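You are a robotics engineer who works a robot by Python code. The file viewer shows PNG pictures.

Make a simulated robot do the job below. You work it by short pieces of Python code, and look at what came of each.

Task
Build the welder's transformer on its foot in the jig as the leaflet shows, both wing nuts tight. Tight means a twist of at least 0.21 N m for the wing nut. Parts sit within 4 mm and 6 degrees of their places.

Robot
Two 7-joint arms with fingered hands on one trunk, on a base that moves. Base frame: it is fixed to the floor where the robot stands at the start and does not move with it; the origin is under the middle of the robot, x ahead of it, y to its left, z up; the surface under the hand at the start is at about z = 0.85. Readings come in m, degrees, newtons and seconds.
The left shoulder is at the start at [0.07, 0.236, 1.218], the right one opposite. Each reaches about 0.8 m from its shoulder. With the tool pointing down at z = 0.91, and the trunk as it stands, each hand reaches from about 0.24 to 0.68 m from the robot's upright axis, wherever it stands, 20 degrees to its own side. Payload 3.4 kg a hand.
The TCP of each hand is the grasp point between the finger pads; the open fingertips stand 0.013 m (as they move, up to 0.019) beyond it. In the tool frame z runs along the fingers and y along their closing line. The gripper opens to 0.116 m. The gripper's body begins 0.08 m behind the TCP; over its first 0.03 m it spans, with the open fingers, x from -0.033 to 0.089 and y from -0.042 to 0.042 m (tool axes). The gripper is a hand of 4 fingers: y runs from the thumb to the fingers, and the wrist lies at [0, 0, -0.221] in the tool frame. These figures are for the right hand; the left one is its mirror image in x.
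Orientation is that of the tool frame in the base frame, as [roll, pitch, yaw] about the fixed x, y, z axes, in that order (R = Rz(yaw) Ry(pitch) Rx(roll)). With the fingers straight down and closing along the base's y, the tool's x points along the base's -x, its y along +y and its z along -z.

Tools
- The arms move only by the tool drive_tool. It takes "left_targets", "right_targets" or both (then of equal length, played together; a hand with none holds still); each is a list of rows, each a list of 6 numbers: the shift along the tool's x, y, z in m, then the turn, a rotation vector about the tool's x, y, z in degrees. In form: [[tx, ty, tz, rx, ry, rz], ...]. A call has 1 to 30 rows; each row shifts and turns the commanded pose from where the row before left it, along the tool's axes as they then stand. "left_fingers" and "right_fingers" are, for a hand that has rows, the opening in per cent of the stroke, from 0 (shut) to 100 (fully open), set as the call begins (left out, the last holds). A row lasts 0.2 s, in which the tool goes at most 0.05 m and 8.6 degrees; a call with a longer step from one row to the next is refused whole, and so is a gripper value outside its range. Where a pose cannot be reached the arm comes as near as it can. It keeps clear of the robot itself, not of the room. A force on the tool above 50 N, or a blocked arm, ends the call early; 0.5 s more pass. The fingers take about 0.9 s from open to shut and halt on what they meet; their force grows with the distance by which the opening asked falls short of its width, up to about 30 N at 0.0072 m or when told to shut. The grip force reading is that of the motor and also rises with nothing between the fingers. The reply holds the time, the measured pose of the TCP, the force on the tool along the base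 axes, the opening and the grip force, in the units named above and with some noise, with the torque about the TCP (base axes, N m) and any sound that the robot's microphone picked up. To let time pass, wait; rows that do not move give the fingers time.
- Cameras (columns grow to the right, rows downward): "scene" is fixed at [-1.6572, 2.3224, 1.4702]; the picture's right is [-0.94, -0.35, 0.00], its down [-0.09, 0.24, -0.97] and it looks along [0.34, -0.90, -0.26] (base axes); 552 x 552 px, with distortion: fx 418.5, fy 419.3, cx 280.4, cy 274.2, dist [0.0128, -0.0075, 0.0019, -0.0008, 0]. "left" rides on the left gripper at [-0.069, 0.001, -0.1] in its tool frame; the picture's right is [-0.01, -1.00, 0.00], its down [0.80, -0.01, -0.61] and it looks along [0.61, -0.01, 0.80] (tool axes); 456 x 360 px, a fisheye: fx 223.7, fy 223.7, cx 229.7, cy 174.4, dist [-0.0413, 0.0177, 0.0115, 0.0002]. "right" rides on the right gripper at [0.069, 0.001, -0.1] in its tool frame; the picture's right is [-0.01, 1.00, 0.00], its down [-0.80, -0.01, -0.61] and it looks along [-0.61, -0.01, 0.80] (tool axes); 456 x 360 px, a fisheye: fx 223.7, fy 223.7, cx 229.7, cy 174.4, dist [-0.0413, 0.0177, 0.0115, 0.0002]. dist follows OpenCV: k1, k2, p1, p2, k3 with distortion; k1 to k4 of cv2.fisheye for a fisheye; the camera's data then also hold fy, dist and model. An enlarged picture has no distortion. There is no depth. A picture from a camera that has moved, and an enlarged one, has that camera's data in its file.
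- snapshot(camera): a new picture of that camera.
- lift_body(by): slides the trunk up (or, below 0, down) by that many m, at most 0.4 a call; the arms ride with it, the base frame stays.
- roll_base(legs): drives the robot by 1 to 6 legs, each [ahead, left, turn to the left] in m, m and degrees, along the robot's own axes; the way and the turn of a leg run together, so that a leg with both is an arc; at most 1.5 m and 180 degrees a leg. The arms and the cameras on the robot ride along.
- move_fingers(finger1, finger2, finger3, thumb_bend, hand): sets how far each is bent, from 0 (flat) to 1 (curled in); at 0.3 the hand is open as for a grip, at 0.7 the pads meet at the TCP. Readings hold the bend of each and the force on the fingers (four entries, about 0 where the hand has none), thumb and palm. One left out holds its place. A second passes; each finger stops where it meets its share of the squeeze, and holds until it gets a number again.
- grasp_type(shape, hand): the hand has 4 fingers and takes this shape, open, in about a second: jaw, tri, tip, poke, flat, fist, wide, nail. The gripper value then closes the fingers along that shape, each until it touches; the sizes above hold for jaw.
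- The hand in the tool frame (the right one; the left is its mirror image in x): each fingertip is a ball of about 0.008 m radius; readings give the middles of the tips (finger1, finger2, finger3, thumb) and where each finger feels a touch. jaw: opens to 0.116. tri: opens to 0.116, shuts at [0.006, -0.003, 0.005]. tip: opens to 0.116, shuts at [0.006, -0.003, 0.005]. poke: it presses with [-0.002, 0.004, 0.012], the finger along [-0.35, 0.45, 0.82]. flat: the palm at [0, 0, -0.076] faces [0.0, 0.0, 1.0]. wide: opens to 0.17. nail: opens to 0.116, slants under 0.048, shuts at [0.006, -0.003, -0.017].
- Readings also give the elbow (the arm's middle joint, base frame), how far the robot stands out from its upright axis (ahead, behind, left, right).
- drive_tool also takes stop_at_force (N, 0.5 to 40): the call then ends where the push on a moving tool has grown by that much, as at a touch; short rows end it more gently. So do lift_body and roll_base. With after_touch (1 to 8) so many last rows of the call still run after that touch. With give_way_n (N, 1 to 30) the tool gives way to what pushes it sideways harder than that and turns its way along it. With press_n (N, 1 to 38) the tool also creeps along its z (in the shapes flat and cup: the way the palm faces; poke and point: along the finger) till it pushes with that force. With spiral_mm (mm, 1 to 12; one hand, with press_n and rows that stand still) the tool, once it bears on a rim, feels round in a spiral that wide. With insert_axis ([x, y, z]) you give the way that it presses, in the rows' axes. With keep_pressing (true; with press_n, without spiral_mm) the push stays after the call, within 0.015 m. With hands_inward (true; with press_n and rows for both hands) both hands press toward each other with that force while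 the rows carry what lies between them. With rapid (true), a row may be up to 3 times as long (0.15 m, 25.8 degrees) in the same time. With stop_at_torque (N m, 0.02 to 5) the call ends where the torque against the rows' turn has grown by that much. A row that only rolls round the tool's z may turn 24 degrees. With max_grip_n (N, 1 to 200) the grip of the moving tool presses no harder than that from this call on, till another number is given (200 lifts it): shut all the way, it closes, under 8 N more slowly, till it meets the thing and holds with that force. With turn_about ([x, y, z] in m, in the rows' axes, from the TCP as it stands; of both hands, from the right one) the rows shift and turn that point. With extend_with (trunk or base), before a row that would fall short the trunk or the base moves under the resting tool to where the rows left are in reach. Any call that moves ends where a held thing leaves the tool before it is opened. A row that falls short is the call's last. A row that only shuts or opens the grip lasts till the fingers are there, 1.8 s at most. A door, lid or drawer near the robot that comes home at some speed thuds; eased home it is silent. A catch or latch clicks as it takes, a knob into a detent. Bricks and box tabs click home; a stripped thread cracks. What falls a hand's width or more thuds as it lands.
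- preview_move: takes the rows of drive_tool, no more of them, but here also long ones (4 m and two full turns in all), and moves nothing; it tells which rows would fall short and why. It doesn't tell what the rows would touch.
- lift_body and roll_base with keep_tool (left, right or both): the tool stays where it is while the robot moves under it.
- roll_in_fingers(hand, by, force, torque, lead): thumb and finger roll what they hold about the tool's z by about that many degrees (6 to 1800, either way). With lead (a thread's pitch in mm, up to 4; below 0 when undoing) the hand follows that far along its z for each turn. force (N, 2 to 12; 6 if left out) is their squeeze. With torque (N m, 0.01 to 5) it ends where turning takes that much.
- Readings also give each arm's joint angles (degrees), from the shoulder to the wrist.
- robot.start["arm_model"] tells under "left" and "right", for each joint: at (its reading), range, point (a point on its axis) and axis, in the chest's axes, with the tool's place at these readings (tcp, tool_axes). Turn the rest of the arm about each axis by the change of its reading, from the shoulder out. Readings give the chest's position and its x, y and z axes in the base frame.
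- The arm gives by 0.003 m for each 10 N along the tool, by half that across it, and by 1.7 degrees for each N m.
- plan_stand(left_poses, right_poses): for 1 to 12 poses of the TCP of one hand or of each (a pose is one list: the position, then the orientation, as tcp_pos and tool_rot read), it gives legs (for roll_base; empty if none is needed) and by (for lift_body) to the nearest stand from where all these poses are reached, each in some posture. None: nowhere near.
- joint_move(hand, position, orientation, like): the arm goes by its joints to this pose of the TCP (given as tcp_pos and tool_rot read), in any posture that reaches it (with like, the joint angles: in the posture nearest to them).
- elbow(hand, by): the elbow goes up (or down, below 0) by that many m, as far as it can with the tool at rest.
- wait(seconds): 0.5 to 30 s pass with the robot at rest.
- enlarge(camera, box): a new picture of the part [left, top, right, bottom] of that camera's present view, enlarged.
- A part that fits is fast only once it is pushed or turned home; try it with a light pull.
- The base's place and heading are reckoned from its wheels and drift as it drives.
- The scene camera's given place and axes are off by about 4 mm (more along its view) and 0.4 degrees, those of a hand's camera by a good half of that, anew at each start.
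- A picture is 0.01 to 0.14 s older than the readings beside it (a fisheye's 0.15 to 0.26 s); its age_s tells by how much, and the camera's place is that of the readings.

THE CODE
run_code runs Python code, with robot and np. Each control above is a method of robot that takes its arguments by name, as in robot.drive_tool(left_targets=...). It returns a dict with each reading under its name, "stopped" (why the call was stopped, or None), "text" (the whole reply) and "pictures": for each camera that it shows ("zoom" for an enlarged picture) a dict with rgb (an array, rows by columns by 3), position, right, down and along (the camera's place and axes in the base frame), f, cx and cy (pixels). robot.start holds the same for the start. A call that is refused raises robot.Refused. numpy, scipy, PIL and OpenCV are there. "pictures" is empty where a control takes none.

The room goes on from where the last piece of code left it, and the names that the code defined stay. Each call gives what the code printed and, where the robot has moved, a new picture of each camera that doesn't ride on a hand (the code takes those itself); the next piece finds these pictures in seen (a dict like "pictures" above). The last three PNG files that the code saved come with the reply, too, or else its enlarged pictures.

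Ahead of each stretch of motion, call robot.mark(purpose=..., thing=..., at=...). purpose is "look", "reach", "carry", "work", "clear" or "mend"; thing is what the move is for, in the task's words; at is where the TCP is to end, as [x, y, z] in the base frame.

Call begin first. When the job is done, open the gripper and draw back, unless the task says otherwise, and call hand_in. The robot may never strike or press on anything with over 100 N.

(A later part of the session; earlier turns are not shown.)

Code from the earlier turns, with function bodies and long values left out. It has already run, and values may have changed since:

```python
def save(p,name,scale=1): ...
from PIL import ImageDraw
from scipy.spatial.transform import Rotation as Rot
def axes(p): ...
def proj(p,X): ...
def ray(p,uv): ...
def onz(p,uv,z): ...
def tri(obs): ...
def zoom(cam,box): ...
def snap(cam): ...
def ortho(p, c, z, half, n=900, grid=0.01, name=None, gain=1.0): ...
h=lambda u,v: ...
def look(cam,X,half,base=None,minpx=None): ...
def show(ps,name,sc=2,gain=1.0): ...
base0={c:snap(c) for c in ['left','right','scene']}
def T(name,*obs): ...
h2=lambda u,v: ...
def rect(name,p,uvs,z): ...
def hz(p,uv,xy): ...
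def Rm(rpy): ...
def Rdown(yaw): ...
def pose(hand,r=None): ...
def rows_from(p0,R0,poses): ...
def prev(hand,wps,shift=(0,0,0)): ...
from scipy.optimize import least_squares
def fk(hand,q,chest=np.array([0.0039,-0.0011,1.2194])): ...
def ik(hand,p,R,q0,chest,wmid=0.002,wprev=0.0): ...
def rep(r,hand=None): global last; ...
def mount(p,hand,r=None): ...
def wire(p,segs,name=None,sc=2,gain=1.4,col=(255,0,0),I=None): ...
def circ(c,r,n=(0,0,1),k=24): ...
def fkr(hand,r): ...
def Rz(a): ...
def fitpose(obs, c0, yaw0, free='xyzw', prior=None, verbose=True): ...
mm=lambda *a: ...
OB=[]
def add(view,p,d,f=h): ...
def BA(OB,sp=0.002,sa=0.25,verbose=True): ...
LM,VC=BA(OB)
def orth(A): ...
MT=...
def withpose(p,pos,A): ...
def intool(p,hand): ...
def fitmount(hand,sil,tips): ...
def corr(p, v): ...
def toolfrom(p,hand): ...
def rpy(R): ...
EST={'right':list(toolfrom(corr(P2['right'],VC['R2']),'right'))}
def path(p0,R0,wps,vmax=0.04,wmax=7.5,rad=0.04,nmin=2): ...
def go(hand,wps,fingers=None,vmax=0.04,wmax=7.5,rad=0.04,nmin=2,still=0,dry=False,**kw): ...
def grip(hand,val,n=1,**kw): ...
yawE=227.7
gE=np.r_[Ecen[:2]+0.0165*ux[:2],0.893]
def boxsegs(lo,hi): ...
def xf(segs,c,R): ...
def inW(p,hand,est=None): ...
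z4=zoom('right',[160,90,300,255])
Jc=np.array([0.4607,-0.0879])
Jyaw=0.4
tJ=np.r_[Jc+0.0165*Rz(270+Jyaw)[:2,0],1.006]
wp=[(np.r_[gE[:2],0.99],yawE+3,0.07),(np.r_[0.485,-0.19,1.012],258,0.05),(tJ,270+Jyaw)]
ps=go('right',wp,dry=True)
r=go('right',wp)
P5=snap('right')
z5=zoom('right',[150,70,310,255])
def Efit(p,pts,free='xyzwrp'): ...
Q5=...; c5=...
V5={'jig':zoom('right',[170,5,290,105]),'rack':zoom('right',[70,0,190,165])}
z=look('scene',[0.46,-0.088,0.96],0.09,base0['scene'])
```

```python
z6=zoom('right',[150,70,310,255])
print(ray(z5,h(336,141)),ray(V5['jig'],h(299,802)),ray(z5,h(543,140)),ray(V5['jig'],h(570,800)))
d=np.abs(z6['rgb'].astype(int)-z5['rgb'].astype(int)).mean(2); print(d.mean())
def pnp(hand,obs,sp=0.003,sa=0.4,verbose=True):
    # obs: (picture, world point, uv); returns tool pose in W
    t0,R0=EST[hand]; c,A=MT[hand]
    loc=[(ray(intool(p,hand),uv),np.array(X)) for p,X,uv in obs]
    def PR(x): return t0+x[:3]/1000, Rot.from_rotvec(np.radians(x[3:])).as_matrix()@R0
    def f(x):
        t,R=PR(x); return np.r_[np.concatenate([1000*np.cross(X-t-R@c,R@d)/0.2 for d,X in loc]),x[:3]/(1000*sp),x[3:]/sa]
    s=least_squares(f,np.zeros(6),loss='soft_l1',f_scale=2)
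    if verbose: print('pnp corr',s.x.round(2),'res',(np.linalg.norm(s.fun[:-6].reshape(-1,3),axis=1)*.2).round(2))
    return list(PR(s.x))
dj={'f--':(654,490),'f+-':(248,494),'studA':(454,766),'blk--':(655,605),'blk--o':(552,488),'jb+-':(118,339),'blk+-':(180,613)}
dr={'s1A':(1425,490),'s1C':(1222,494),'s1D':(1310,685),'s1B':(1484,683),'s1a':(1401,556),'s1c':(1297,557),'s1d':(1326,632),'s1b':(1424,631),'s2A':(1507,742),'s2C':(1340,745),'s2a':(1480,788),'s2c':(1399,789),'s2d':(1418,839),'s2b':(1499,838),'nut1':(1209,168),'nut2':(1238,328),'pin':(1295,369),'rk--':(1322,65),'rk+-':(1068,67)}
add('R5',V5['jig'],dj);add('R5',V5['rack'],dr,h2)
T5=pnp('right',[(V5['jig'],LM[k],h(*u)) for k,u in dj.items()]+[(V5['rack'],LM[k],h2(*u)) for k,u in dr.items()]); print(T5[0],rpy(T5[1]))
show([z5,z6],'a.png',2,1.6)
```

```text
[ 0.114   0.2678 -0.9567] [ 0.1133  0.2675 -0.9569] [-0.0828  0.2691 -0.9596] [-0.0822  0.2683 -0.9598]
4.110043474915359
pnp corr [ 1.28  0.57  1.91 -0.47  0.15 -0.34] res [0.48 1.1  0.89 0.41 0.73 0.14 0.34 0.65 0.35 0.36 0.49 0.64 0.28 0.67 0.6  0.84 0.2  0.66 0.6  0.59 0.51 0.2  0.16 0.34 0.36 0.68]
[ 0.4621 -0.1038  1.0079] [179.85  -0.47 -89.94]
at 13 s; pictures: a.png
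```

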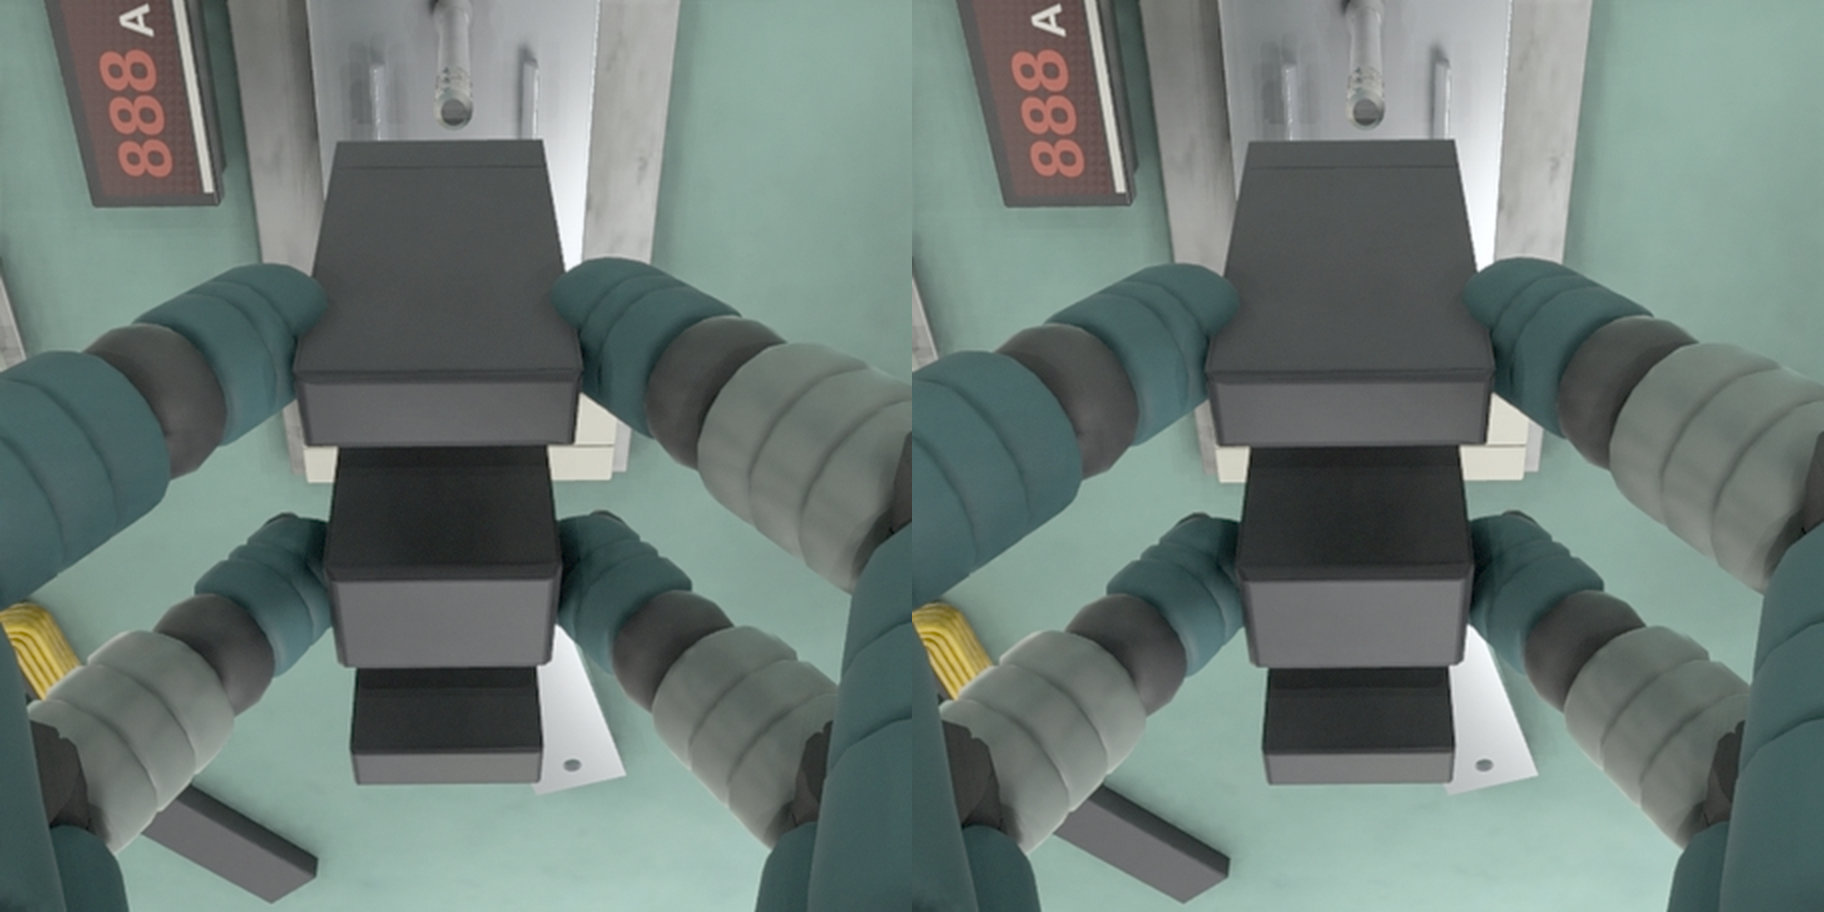

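```python
LM,VC=BA(OB)
for k in ['studA','studB','f--','f-+','f+-','f++','s1A','s1D','s2A','s2D','nut1','nut2','cA5','cA7','E7','blk--','jb+-']: print(k,(LM[k]*1000).round(1))
t,R=toolfrom(corr(V5['jig'],VC['R5']),'right'); print(t,rpy(R))
```

```text
L0 [ 2.36 -3.23 -0.45  0.2   0.09 -0.05]
R0 [ 0.61 -0.05 -0.11 -0.    0.19 -0.  ]
R1 [-2.9   2.13 -0.45 -0.01 -0.17  0.07]
R2 [-0.1   0.37  0.3   0.   -0.21  0.1 ]
R5 [-0.26  0.15  0.73 -0.12  0.11  0.1 ]
rms 0.23752073737343943 [('R0', 'blk++', 0.42), ('R1', 'f+-', 0.43), ('R2', 's2A', 0.45), ('R2', 'E6', 0.52), ('R0', 'E6', 0.65), ('R5', 'f+-', 0.87), ('R5', 'studA', 0.77), ('R5', 's1A', 0.57), ('R5', 's1a', 0.54), ('R5', 's1d', 0.59), ('R5', 's1b', 0.48), ('R5', 's2A', 0.74), ('R5', 's2a', 0.56), ('R5', 's2c', 0.49), ('R5', 's2d', 0.51), ('R5', 's2b', 0.41)]
studA [ 461.2 -133.4  949.5]
studB [460.5 -43.1 950. ]
f-- [ 429.5 -153.2  869.5]
f-+ [428.9 -23.6 870.4]
f+- [ 492.9 -152.4  869.7]
f++ [492.4 -22.7 870.6]
s1A [ 587.2 -154.5  866.6]
s1D [645.4 -99.7 866.6]
s2A [587.  -79.5 866.5]
s2D [645.2 -24.4 866.4]
nut1 [ 616.9 -219.4  860.4]
nut2 [ 625.3 -190.3  860.4]
cA5 [ 390.  -296.8  861.5]
cA7 [ 436.  -286.9  861.3]
E7 [ 565.9 -303.8  907. ]
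blk-- [ 428.1 -137.5  872.3]
jb+- [ 513.3 -172.8  855.8]
[ 0.4622 -0.1039  1.0078] [179.95  -0.43 -89.97]
at 13 s; pictures: none, as the robot has not moved
```

```python
for v,p,k,uv in OB:
    if v=='R5' and k in LM: print(k,((proj(corr(p,VC[v]),LM[k])-uv)*2).round(1),end=' | ')
print()
for p in (V5['jig'],V5['rack'],z5): print({k:v for k,v in p.items() if k in ('f','cx','cy','fy','age_s')})
def marks(p,pts,I):
    D=ImageDraw.Draw(I)
    for X in pts:
        u,v=(proj(p,X)+.5)*2-.5; D.line([(u-6,v),(u+6,v)],fill=(255,0,0));D.line([(u,v-6),(u,v+6)],fill=(255,0,0))
    return I
ims=[]
for p in (V5['jig'],V5['rack']):
    q=corr(p,VC['R5']); ims.append(np.array(marks(q,list(LM.values()),wire(q,[],gain=1.2))))
show(ims,'a.png',1)
```

```text
f-- [-1.2  1.7] | f+- [1.7 6.4] | studA [-1.8 -6.9] | blk-- [0.  1.8] | blk--o [0.9 0.2] | jb+- [-0.5  0.2] | blk+- [1.  1.4] | s1A [-2.3 -0.3] | s1C [-0.9 -0.7] | s1D [ 1.  -0.2] | s1B [ 0.6 -0.9] | s1a [-2.1 -0.8] | s1c [-0.9  0.1] | s1d [ 2.1 -0.3] | s1b [ 1.  -1.1] | s2A [-2.3  0.3] | s2C [-0.2  0.4] | s2a [ 1.5 -0.6] | s2c [-1.6 -0.1] | s2d [1.2 1. ] | s2b [1.1 0.6] | nut1 [-0.4 -1.1] | nut2 [0.6 0.1] | pin [-0.1 -1.1] | rk-- [-0.7  0.2] | rk+- [-0.9  1.4] | 
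{'f': 641.8, 'cx': 226.7, 'cy': 653.0, 'age_s': 0.182}
{'f': 354.2, 'cx': 475.4, 'cy': 470.8, 'age_s': 0.182}
{'f': 486.8, 'cx': 226.9, 'cy': 261.4, 'age_s': 0.182}
at 13 s; pictures: a.png
```

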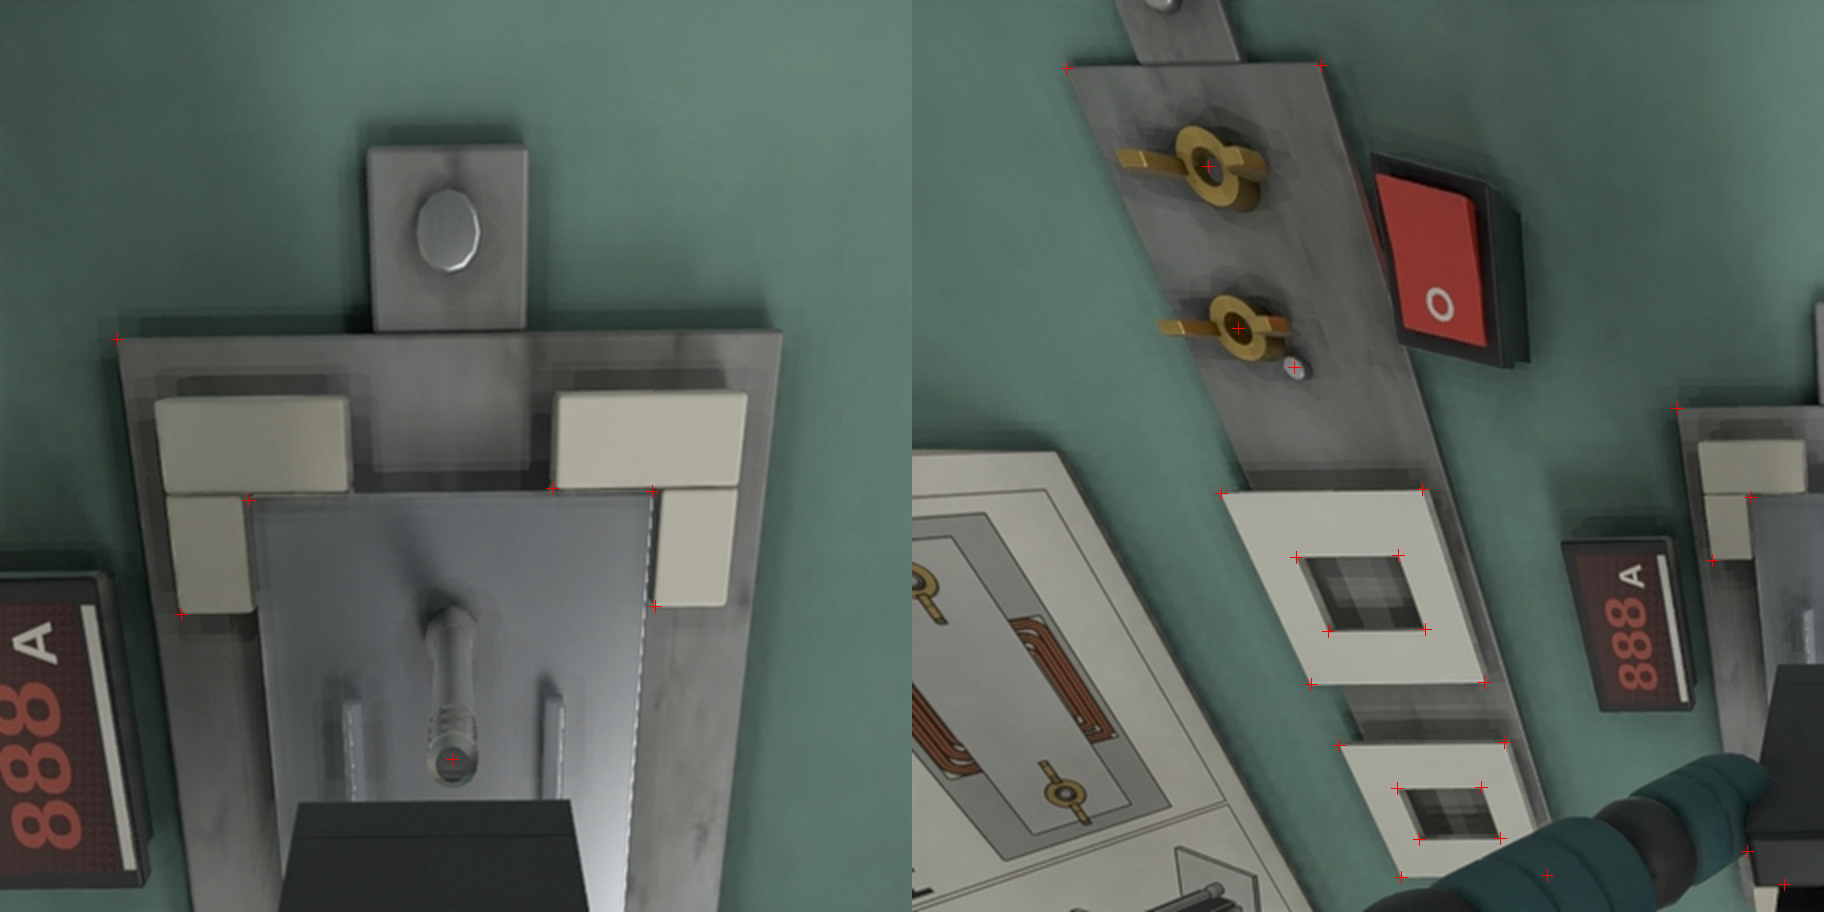

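```python
t0,R0=EST['right']; Et=(R0.T@(c5-t0),R0.T@Q5)      # core in the tool frame
EST['right']=list(toolfrom(corr(V5['jig'],VC['R5']),'right'))
q=corr(V5['jig'],VC['R5'])
print('rails',[onz(q,h(*u),0.877).round(4) for u in [(343,703),(361,703),(546,697),(565,697)]])
print('stud top',onz(q,h(454,766),0.9497),'collar',onz(q,h(451,625),0.874),'foot',onz(q,h(654,490),0.870),onz(q,h(250,496),0.870))
Jc=np.array([0.4608,-0.0880]); Jyaw=0.4; ZF=0.8700
def toolfor(held,c,Q):
    R=Q@held[1].T; return np.array(c)-R@held[0],R
A=toolfor(Et,np.r_[Jc,0.955],Rz(270+Jyaw)); B=toolfor(Et,np.r_[Jc,0.938],Rz(270+Jyaw))
print(EST['right'][0],A[0],rpy(A[1]))
r=go('right',[(A[0],A[1],0.003),B],vmax=0.008,wmax=3,stop_at_force=5)
z7=zoom('right',[150,70,310,255]);V7={'jig':zoom('right',[170,25,290,125])}
show([z7,V7['jig']],'a.png',2,1.6)
z=look('scene',[0.46,-0.088,0.95],0.08,base0['scene']);show([z],'b.png',2,1.3)
```

```text
rails [array([ 0.4793, -0.1243,  0.877 ]), array([ 0.4763, -0.1243,  0.877 ]), array([ 0.4457, -0.1251,  0.877 ]), array([ 0.4425, -0.125 ,  0.877 ])]
stud top [ 0.461  -0.1326  0.9497] collar [ 0.4613 -0.1353  0.874 ] foot [ 0.4294 -0.1534  0.87  ] [ 0.4927 -0.153   0.87  ]
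[ 0.4622 -0.1039  1.0078] [ 0.4602 -0.1066  1.0071] [179.64   6.37 -89.67]
t 14.8 stopped None
right [0.4595, -0.1064, 0.991] [179.7, 6.7, -89.3] F [-0.8, -0.8, -3.6] T [-0.05, 0.03, -0.01] w 0.0279 gf 29.7 ff [27.5, 27.3, 27.3, 0.1, 27.3, 0.0]
  q [81.7, 49.6, -83.5, 131.2, -92.7, 87.2, 80.5] tips [[0.0188, 0.0183, 0.003], [-0.0188, 0.0193, 0.0039], [-0.0192, -0.0204, 0.0042], [0.0192, -0.0205, 0.0033]]
  > right joints allow a turn about the tool's z of: [90.0, -250.0]
  est [ 0.4602 -0.1066  0.9901] [179.64   6.37 -89.67]
at 15 s; pictures: scene, a.png, b.png
```

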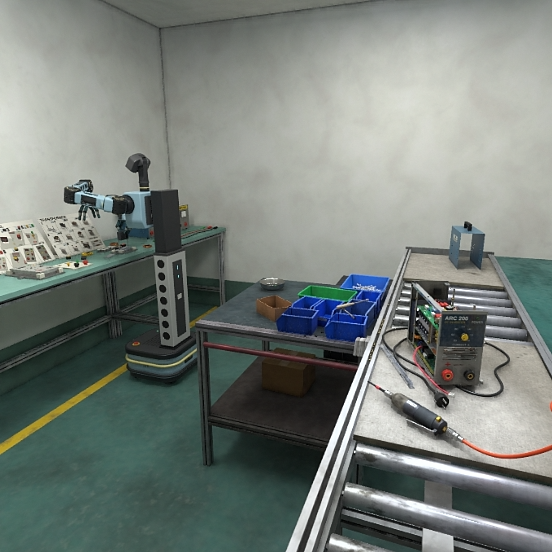

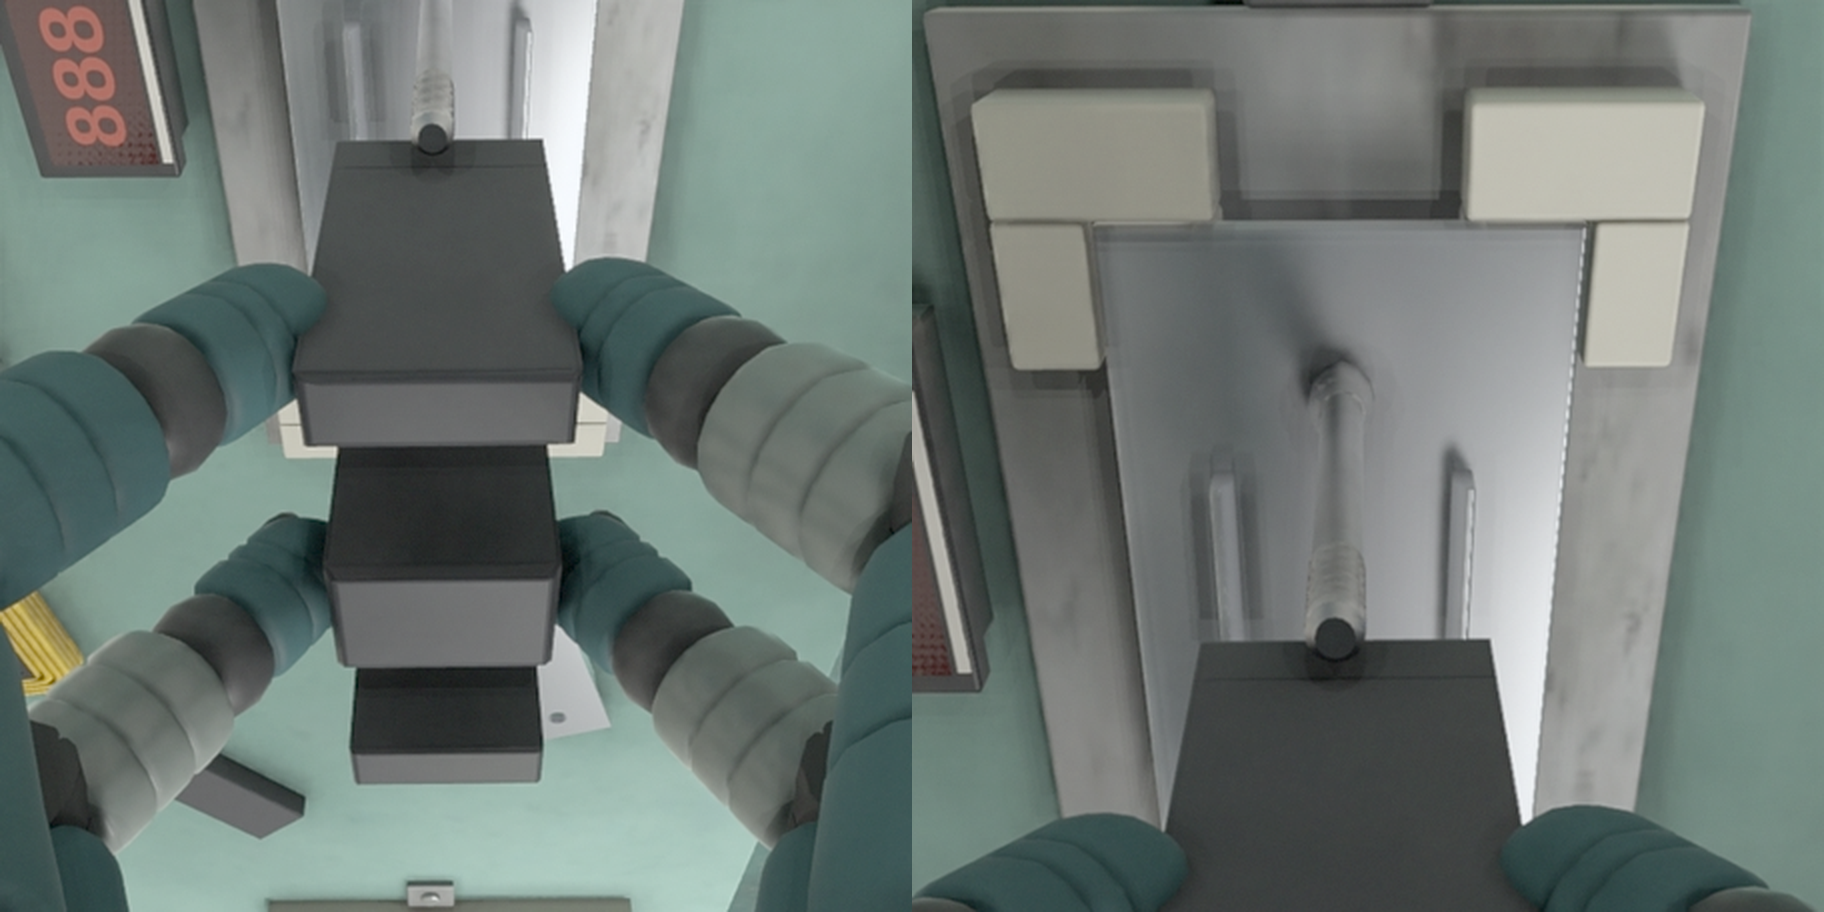

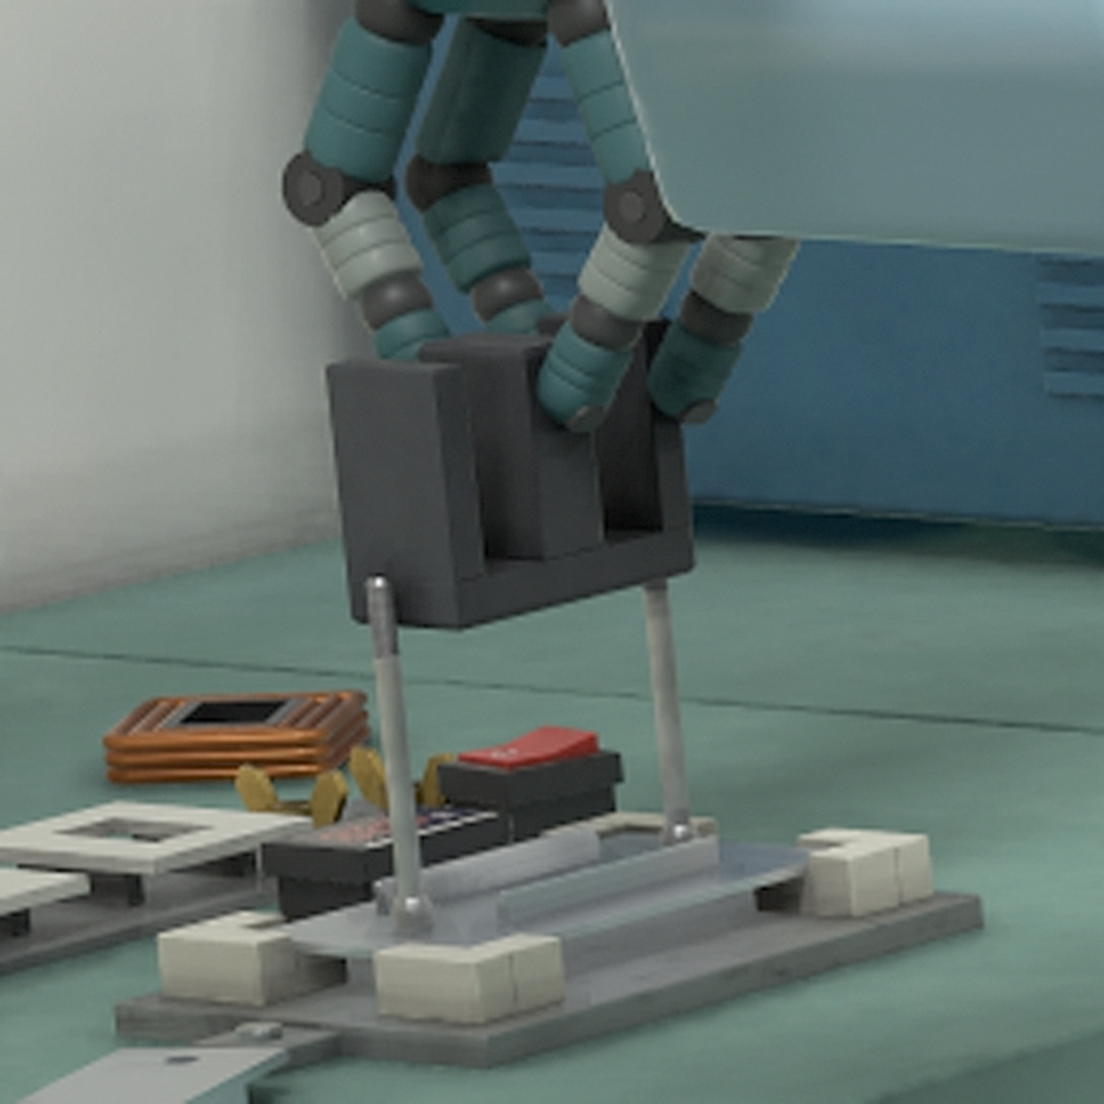

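```python
LM['studA']=np.array([0.4611,-0.1330,0.9497])
for k,(p,uv,z) in {'jb--':(V5['jig'],(783,332),0.8558),'b1':(V5['jig'],(746,393),0.8720),'b2':(V5['jig'],(155,400),0.8720),'b3':(V5['jig'],(726,604),0.8720),'b4':(V5['jig'],(253,611),0.8720),'b5':(V5['jig'],(350,492),0.8720),'b6':(V5['jig'],(557,395),0.872),'b7':(V5['jig'],(347,397),0.872)}.items():
    LM[k]=onz(corr(p,VC['R5']),h(*uv),z); print(k,LM[k])
d7={'f--':(1585,221),'f+-':(1094,222),'studA':(1336,638),'blk--':(1587,366),'blk--o':(1464,219),'jb+-':(923,11),'blk+-':(1011,369),'jb--':(1751,10),'b1':(1703,100),'b2':(972,103),'b3':(1671,365),'b4':(1101,369),'b5':(1216,219)}
T7=pnp('right',[(V7['jig'],LM[k],h2(*u)) for k,u in d7.items()]); print(T7[0],rpy(T7[1]))
print('E in W',T7[0]+T7[1]@Et[0],rpy(T7[1]@Et[1]))
q=inW(V7['jig'],'right',T7); print('rails',[onz(q,h2(*u),0.877).round(4) for u in [(1211,478),(1234,478),(1453,476),(1476,476)]],'stud',onz(q,h2(1336,638),0.9497))
print('E edge',onz(q,h2(1199,641),(T7[0]+T7[1]@Et[0])[2]),onz(q,h2(1491,640),(T7[0]+T7[1]@Et[0])[2]))
```

```text
jb-- [ 0.4092 -0.1731  0.8558]
b1 [ 0.417  -0.1658  0.872 ]
b2 [ 0.5055 -0.1654  0.872 ]
b3 [ 0.4165 -0.1378  0.872 ]
b4 [ 0.4936 -0.1373  0.872 ]
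b5 [ 0.4769 -0.1536  0.872 ]
b6 [ 0.4452 -0.1657  0.872 ]
b7 [ 0.4767 -0.1657  0.872 ]
pnp corr [-0.89 -0.36  0.33  0.45 -0.08  0.15] res [0.2  0.75 0.17 0.22 0.15 0.04 0.34 0.2  0.16 0.15 0.23 0.27 0.25]
[ 0.4593 -0.107   0.9904] [179.72   6.82 -89.51]
E in W [ 0.4599 -0.0879  0.9385] [  0.08   0.45 -89.45]
rails [array([ 0.4792, -0.1248,  0.877 ]), array([ 0.4761, -0.1248,  0.877 ]), array([ 0.4456, -0.1251,  0.877 ]), array([ 0.4424, -0.1251,  0.877 ])] stud [ 0.4612 -0.1328  0.9497]
E edge [ 0.4757 -0.1278  0.9385] [ 0.445  -0.1279  0.9385]
at 15 s; pictures: none, as the robot has not moved
```

```python
EST['right']=T7
Jc=np.array([0.4609,-0.0880])
B=toolfor(Et,np.r_[Jc-[0.0002,0],0.880],Rz(270+Jyaw))
r=go('right',[B],vmax=0.015,wmax=3)
V8={'jig':zoom('right',[170,45,290,145])}
show([V8['jig']],'a.png',2,1.6)
z=look('scene',[0.46,-0.088,0.91],0.07,base0['scene']);show([z],'b.png',2,1.3)
```

```text
t 16.4 stopped None
right [0.4595, -0.1057, 0.9332] [179.5, 6.5, -89.5] F [-0.4, -0.2, -3.5] T [-0.07, 0.0, 0.0] w 0.0279 gf 30.0 ff [27.4, 27.3, 27.3, 0.0, 27.4, 0.0]
  q [77.4, 49.1, -90.4, 129.3, -101.3, 81.2, 79.8] tips [[0.0188, 0.0183, 0.003], [-0.0188, 0.0193, 0.0039], [-0.0192, -0.0204, 0.0042], [0.0192, -0.0205, 0.0033]]
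  > right joints allow a turn about the tool's z of: [90.0, -250.0]
  est [ 0.4601 -0.1066  0.9321] [179.64   6.37 -89.67]
at 16 s; pictures: scene, a.png, b.png
```

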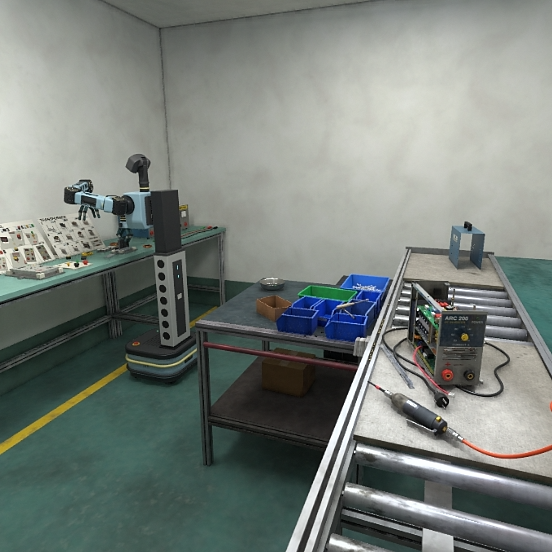

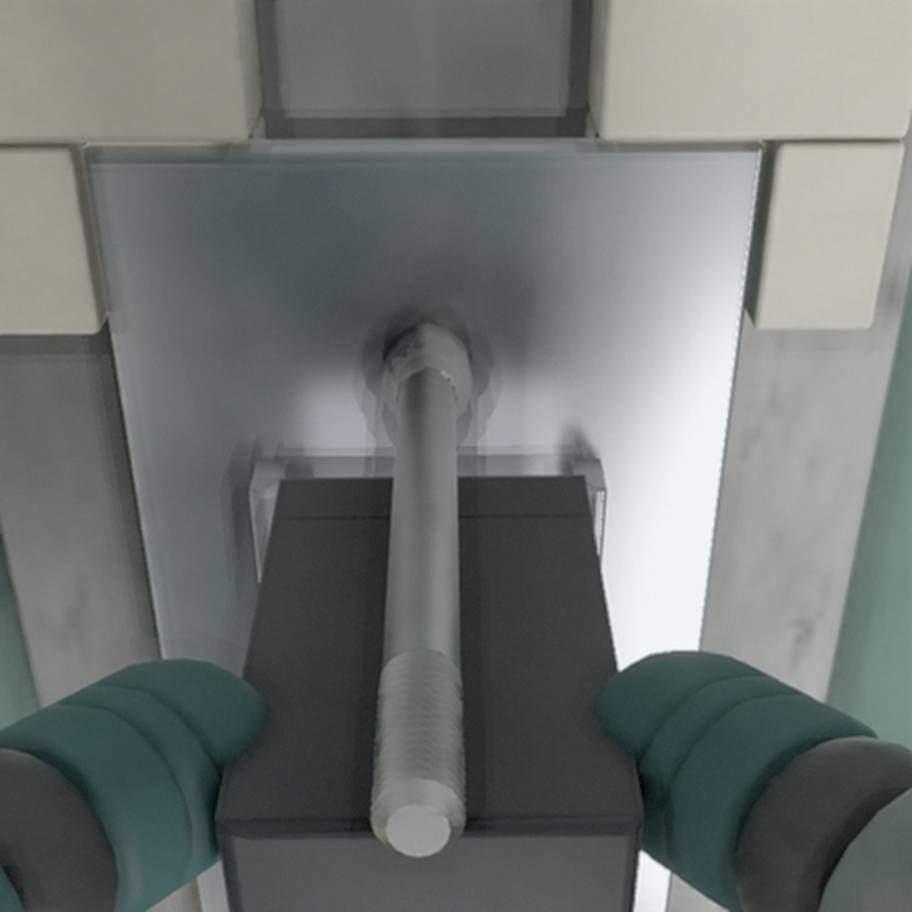

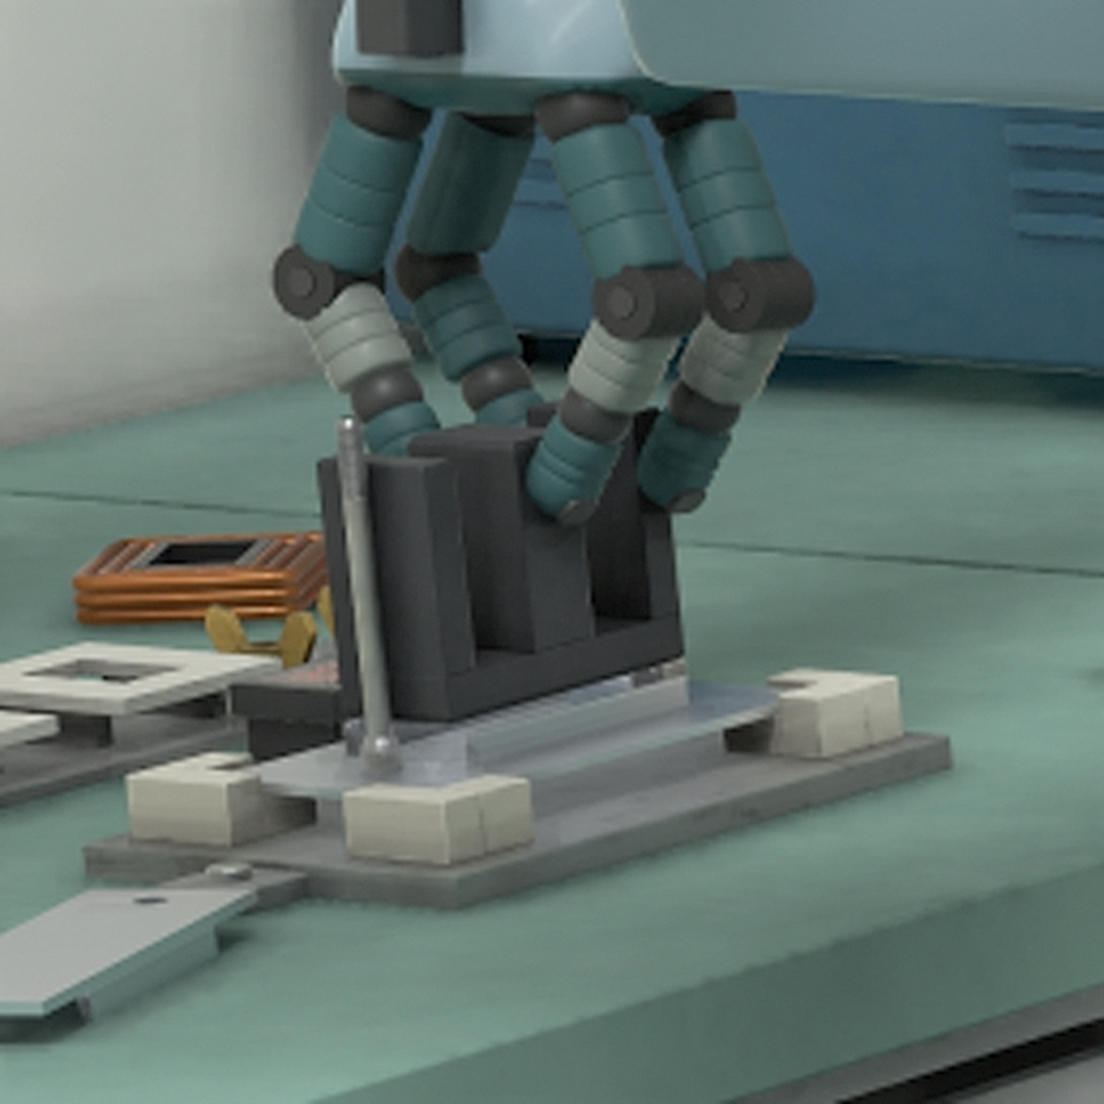

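```python
p,R=EST['right']
r=go('right',[(p+[0.0004,0,-0.0145],R)],vmax=0.003,stop_at_force=7)
V9={'jig':zoom('right',[170,45,290,145])}
show([V9['jig']],'a.png',2,1.6)
z=look('scene',[0.46,-0.088,0.91],0.07,base0['scene']);show([z],'b.png',2,1.3)
```

```text
t 18.5 stopped stopped in row 7 (right hand): the force on the tool changed by as much as was asked; the commanded pose now lies on the row's line, as far along as the tool got
right [0.4591, -0.1062, 0.9222] [179.6, 6.6, -89.5] F [0.4, -1.0, -1.7] T [0.01, -0.02, -0.04] w 0.0278 gf 29.7 ff [27.3, 28.0, 28.3, 0.0, 27.4, 0.0]
  q [76.1, 49.1, -91.2, 128.7, -103.0, 80.1, 79.3] tips [[0.0188, 0.0183, 0.003], [-0.0188, 0.0193, 0.0039], [-0.0192, -0.0204, 0.0042], [0.0192, -0.0205, 0.0033]]
  > right joints allow a turn about the tool's z of: [90.0, -250.0]
  > stopped in row 7 (right hand): the force on the tool changed by as much as was asked; the commanded pose now lies on the row's line, as far along as the tool got
  est [ 0.4597 -0.1071  0.9211] [179.64   6.37 -89.67]
at 18 s; pictures: scene, a.png, b.png
```

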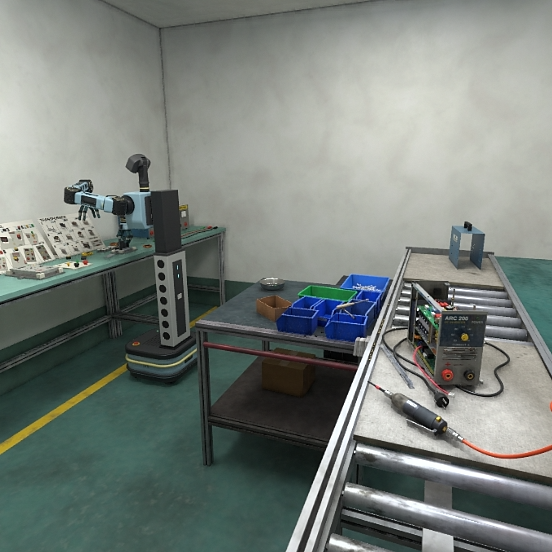

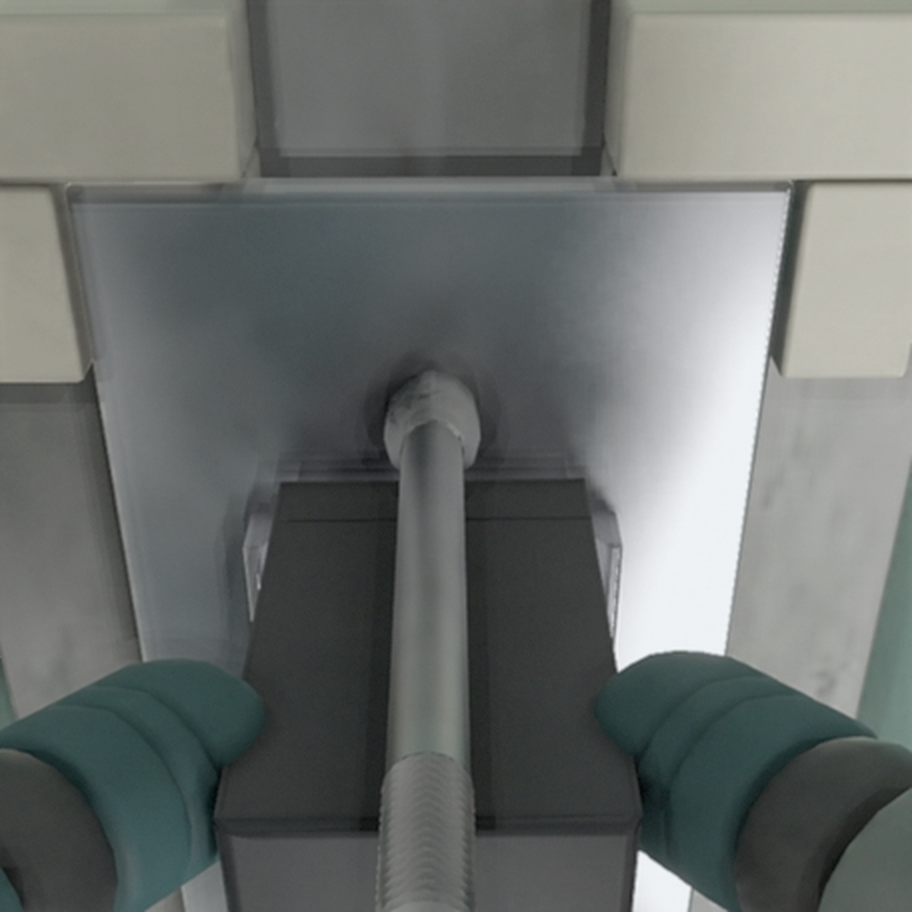

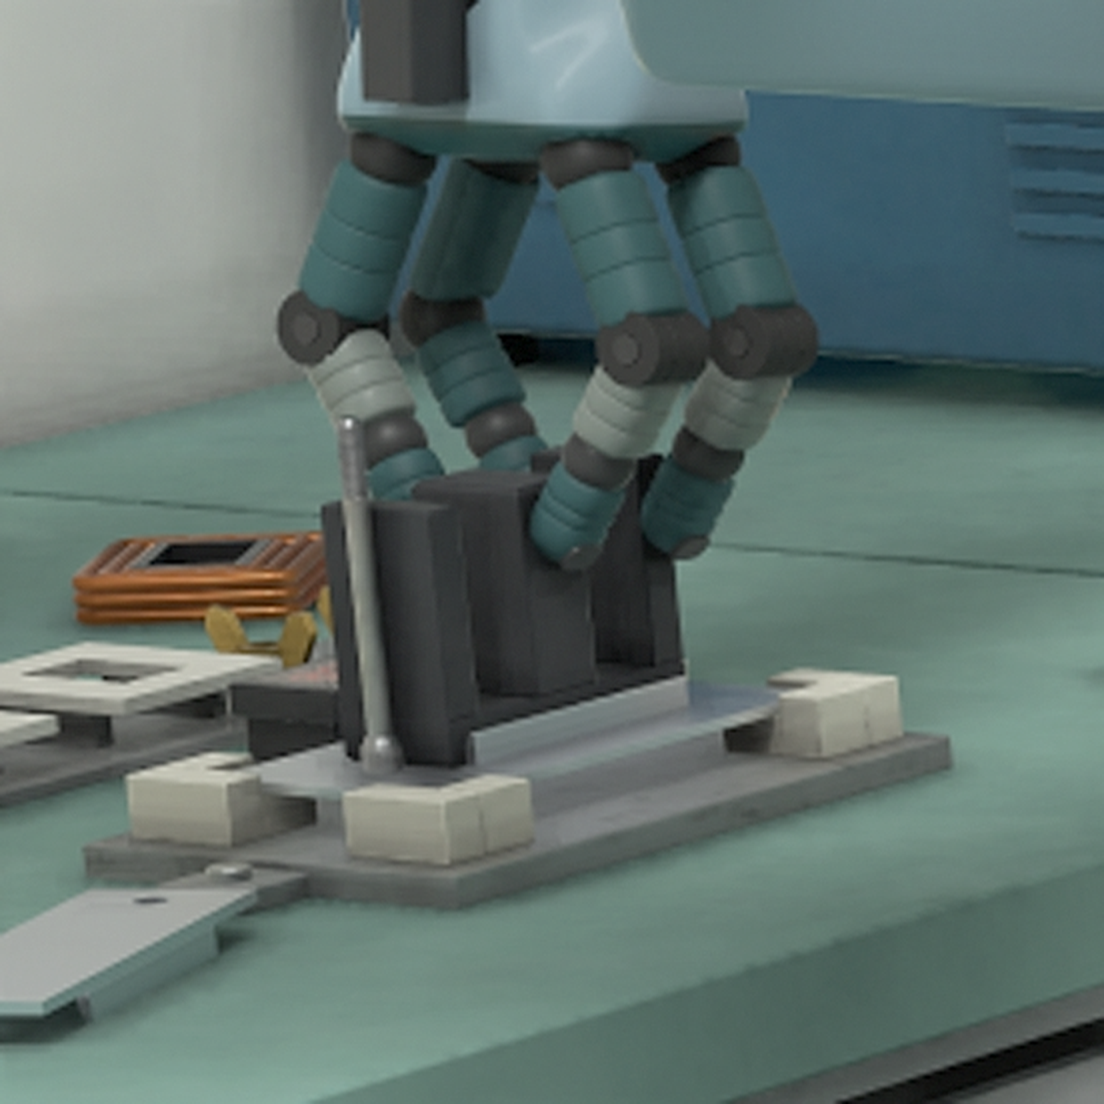

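```python
cA=np.array([0.4130,-0.2918]); yawA=245.7
p,R=EST['right']
wp=[(np.r_[p[:2],0.985],R,0.03),(np.r_[0.44,-0.2,0.985],258,0.05),(np.r_[cA,0.915],yawA)]
ps=go('right',wp,dry=True); print(np.array([p for p,R in ps]))
robot.mark(purpose='clear',thing='E core',at=[float(p[0]),float(p[1]),0.985])
r=grip('right',72)
robot.mark(purpose='reach',thing='first copper coil',at=[float(cA[0]),float(cA[1]),0.862])
r=go('right',wp)
P10=snap('right'); z10=look('right',np.r_[cA,0.86],0.045,P10)
show([P10],'a.png',2,1.3)
def ring(a,b,z): 
    P=[mm(a,b,z),mm(-a,b,z),mm(-a,-b,z),mm(a,-b,z)]; return [(P[i],P[(i+1)%4]) for i in range(4)]
Csegs=ring(10.6,15.6,0)+ring(14,19,0)+ring(27,29,-2)
wire(inW(z10,'right'),xf(Csegs,np.r_[cA,0.8614],Rz(yawA)),'b.png')
z=look('scene',[0.46,-0.088,0.91],0.07,base0['scene']);show([z],'c.png',1.5,1.3)
```

```text
8 every row is in reach
[[ 0.4597 -0.1071  0.9427]
 [ 0.4578 -0.1163  0.9791]
 [ 0.4503 -0.1516  0.985 ]
 [ 0.4417 -0.1894  0.9802]
 [ 0.4327 -0.2244  0.9652]
 [ 0.4237 -0.2553  0.9428]
 [ 0.4166 -0.2796  0.9243]
 [ 0.413  -0.2918  0.915 ]]
t 19.7 stopped None
right [0.4599, -0.106, 0.9228] [179.6, 6.6, -89.5] F [0.0, 0.0, 0.0] T [-0.02, 0.0, 0.0] w 0.0845 gf 0.1 ff [0.1, 0.1, 0.1, 0.2, 0.0, 0.1]
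  q [76.0, 49.0, -91.3, 128.6, -103.1, 80.1, 79.4] tips [[0.0195, 0.0493, 0.0049], [-0.0189, 0.0484, 0.0046], [-0.0191, -0.0496, 0.0049], [0.0188, -0.0505, 0.004]]
  > right joints allow a turn about the tool's z of: [90.0, -250.0]
t 21.7 stopped None
right [0.4128, -0.2937, 0.9151] [179.9, -0.1, -114.1] F [1.1, -0.4, -1.0] T [0.01, 0.01, 0.04] w 0.0849 gf 0.0 ff [0.1, 0.1, 0.0, 0.0, 0.0, 0.0]
  q [71.1, 89.9, -90.4, 141.4, -105.4, 78.3, 77.1] tips [[0.0195, 0.0493, 0.0049], [-0.0189, 0.0484, 0.0046], [-0.0191, -0.0496, 0.0049], [0.0188, -0.0505, 0.004]]
  > right joints allow a turn about the tool's z of: [90.0, -250.0]
  est [ 0.413  -0.2918  0.915 ] [ 180.     0.  -114.3]
at 22 s; pictures: scene, a.png, b.png, c.png
```

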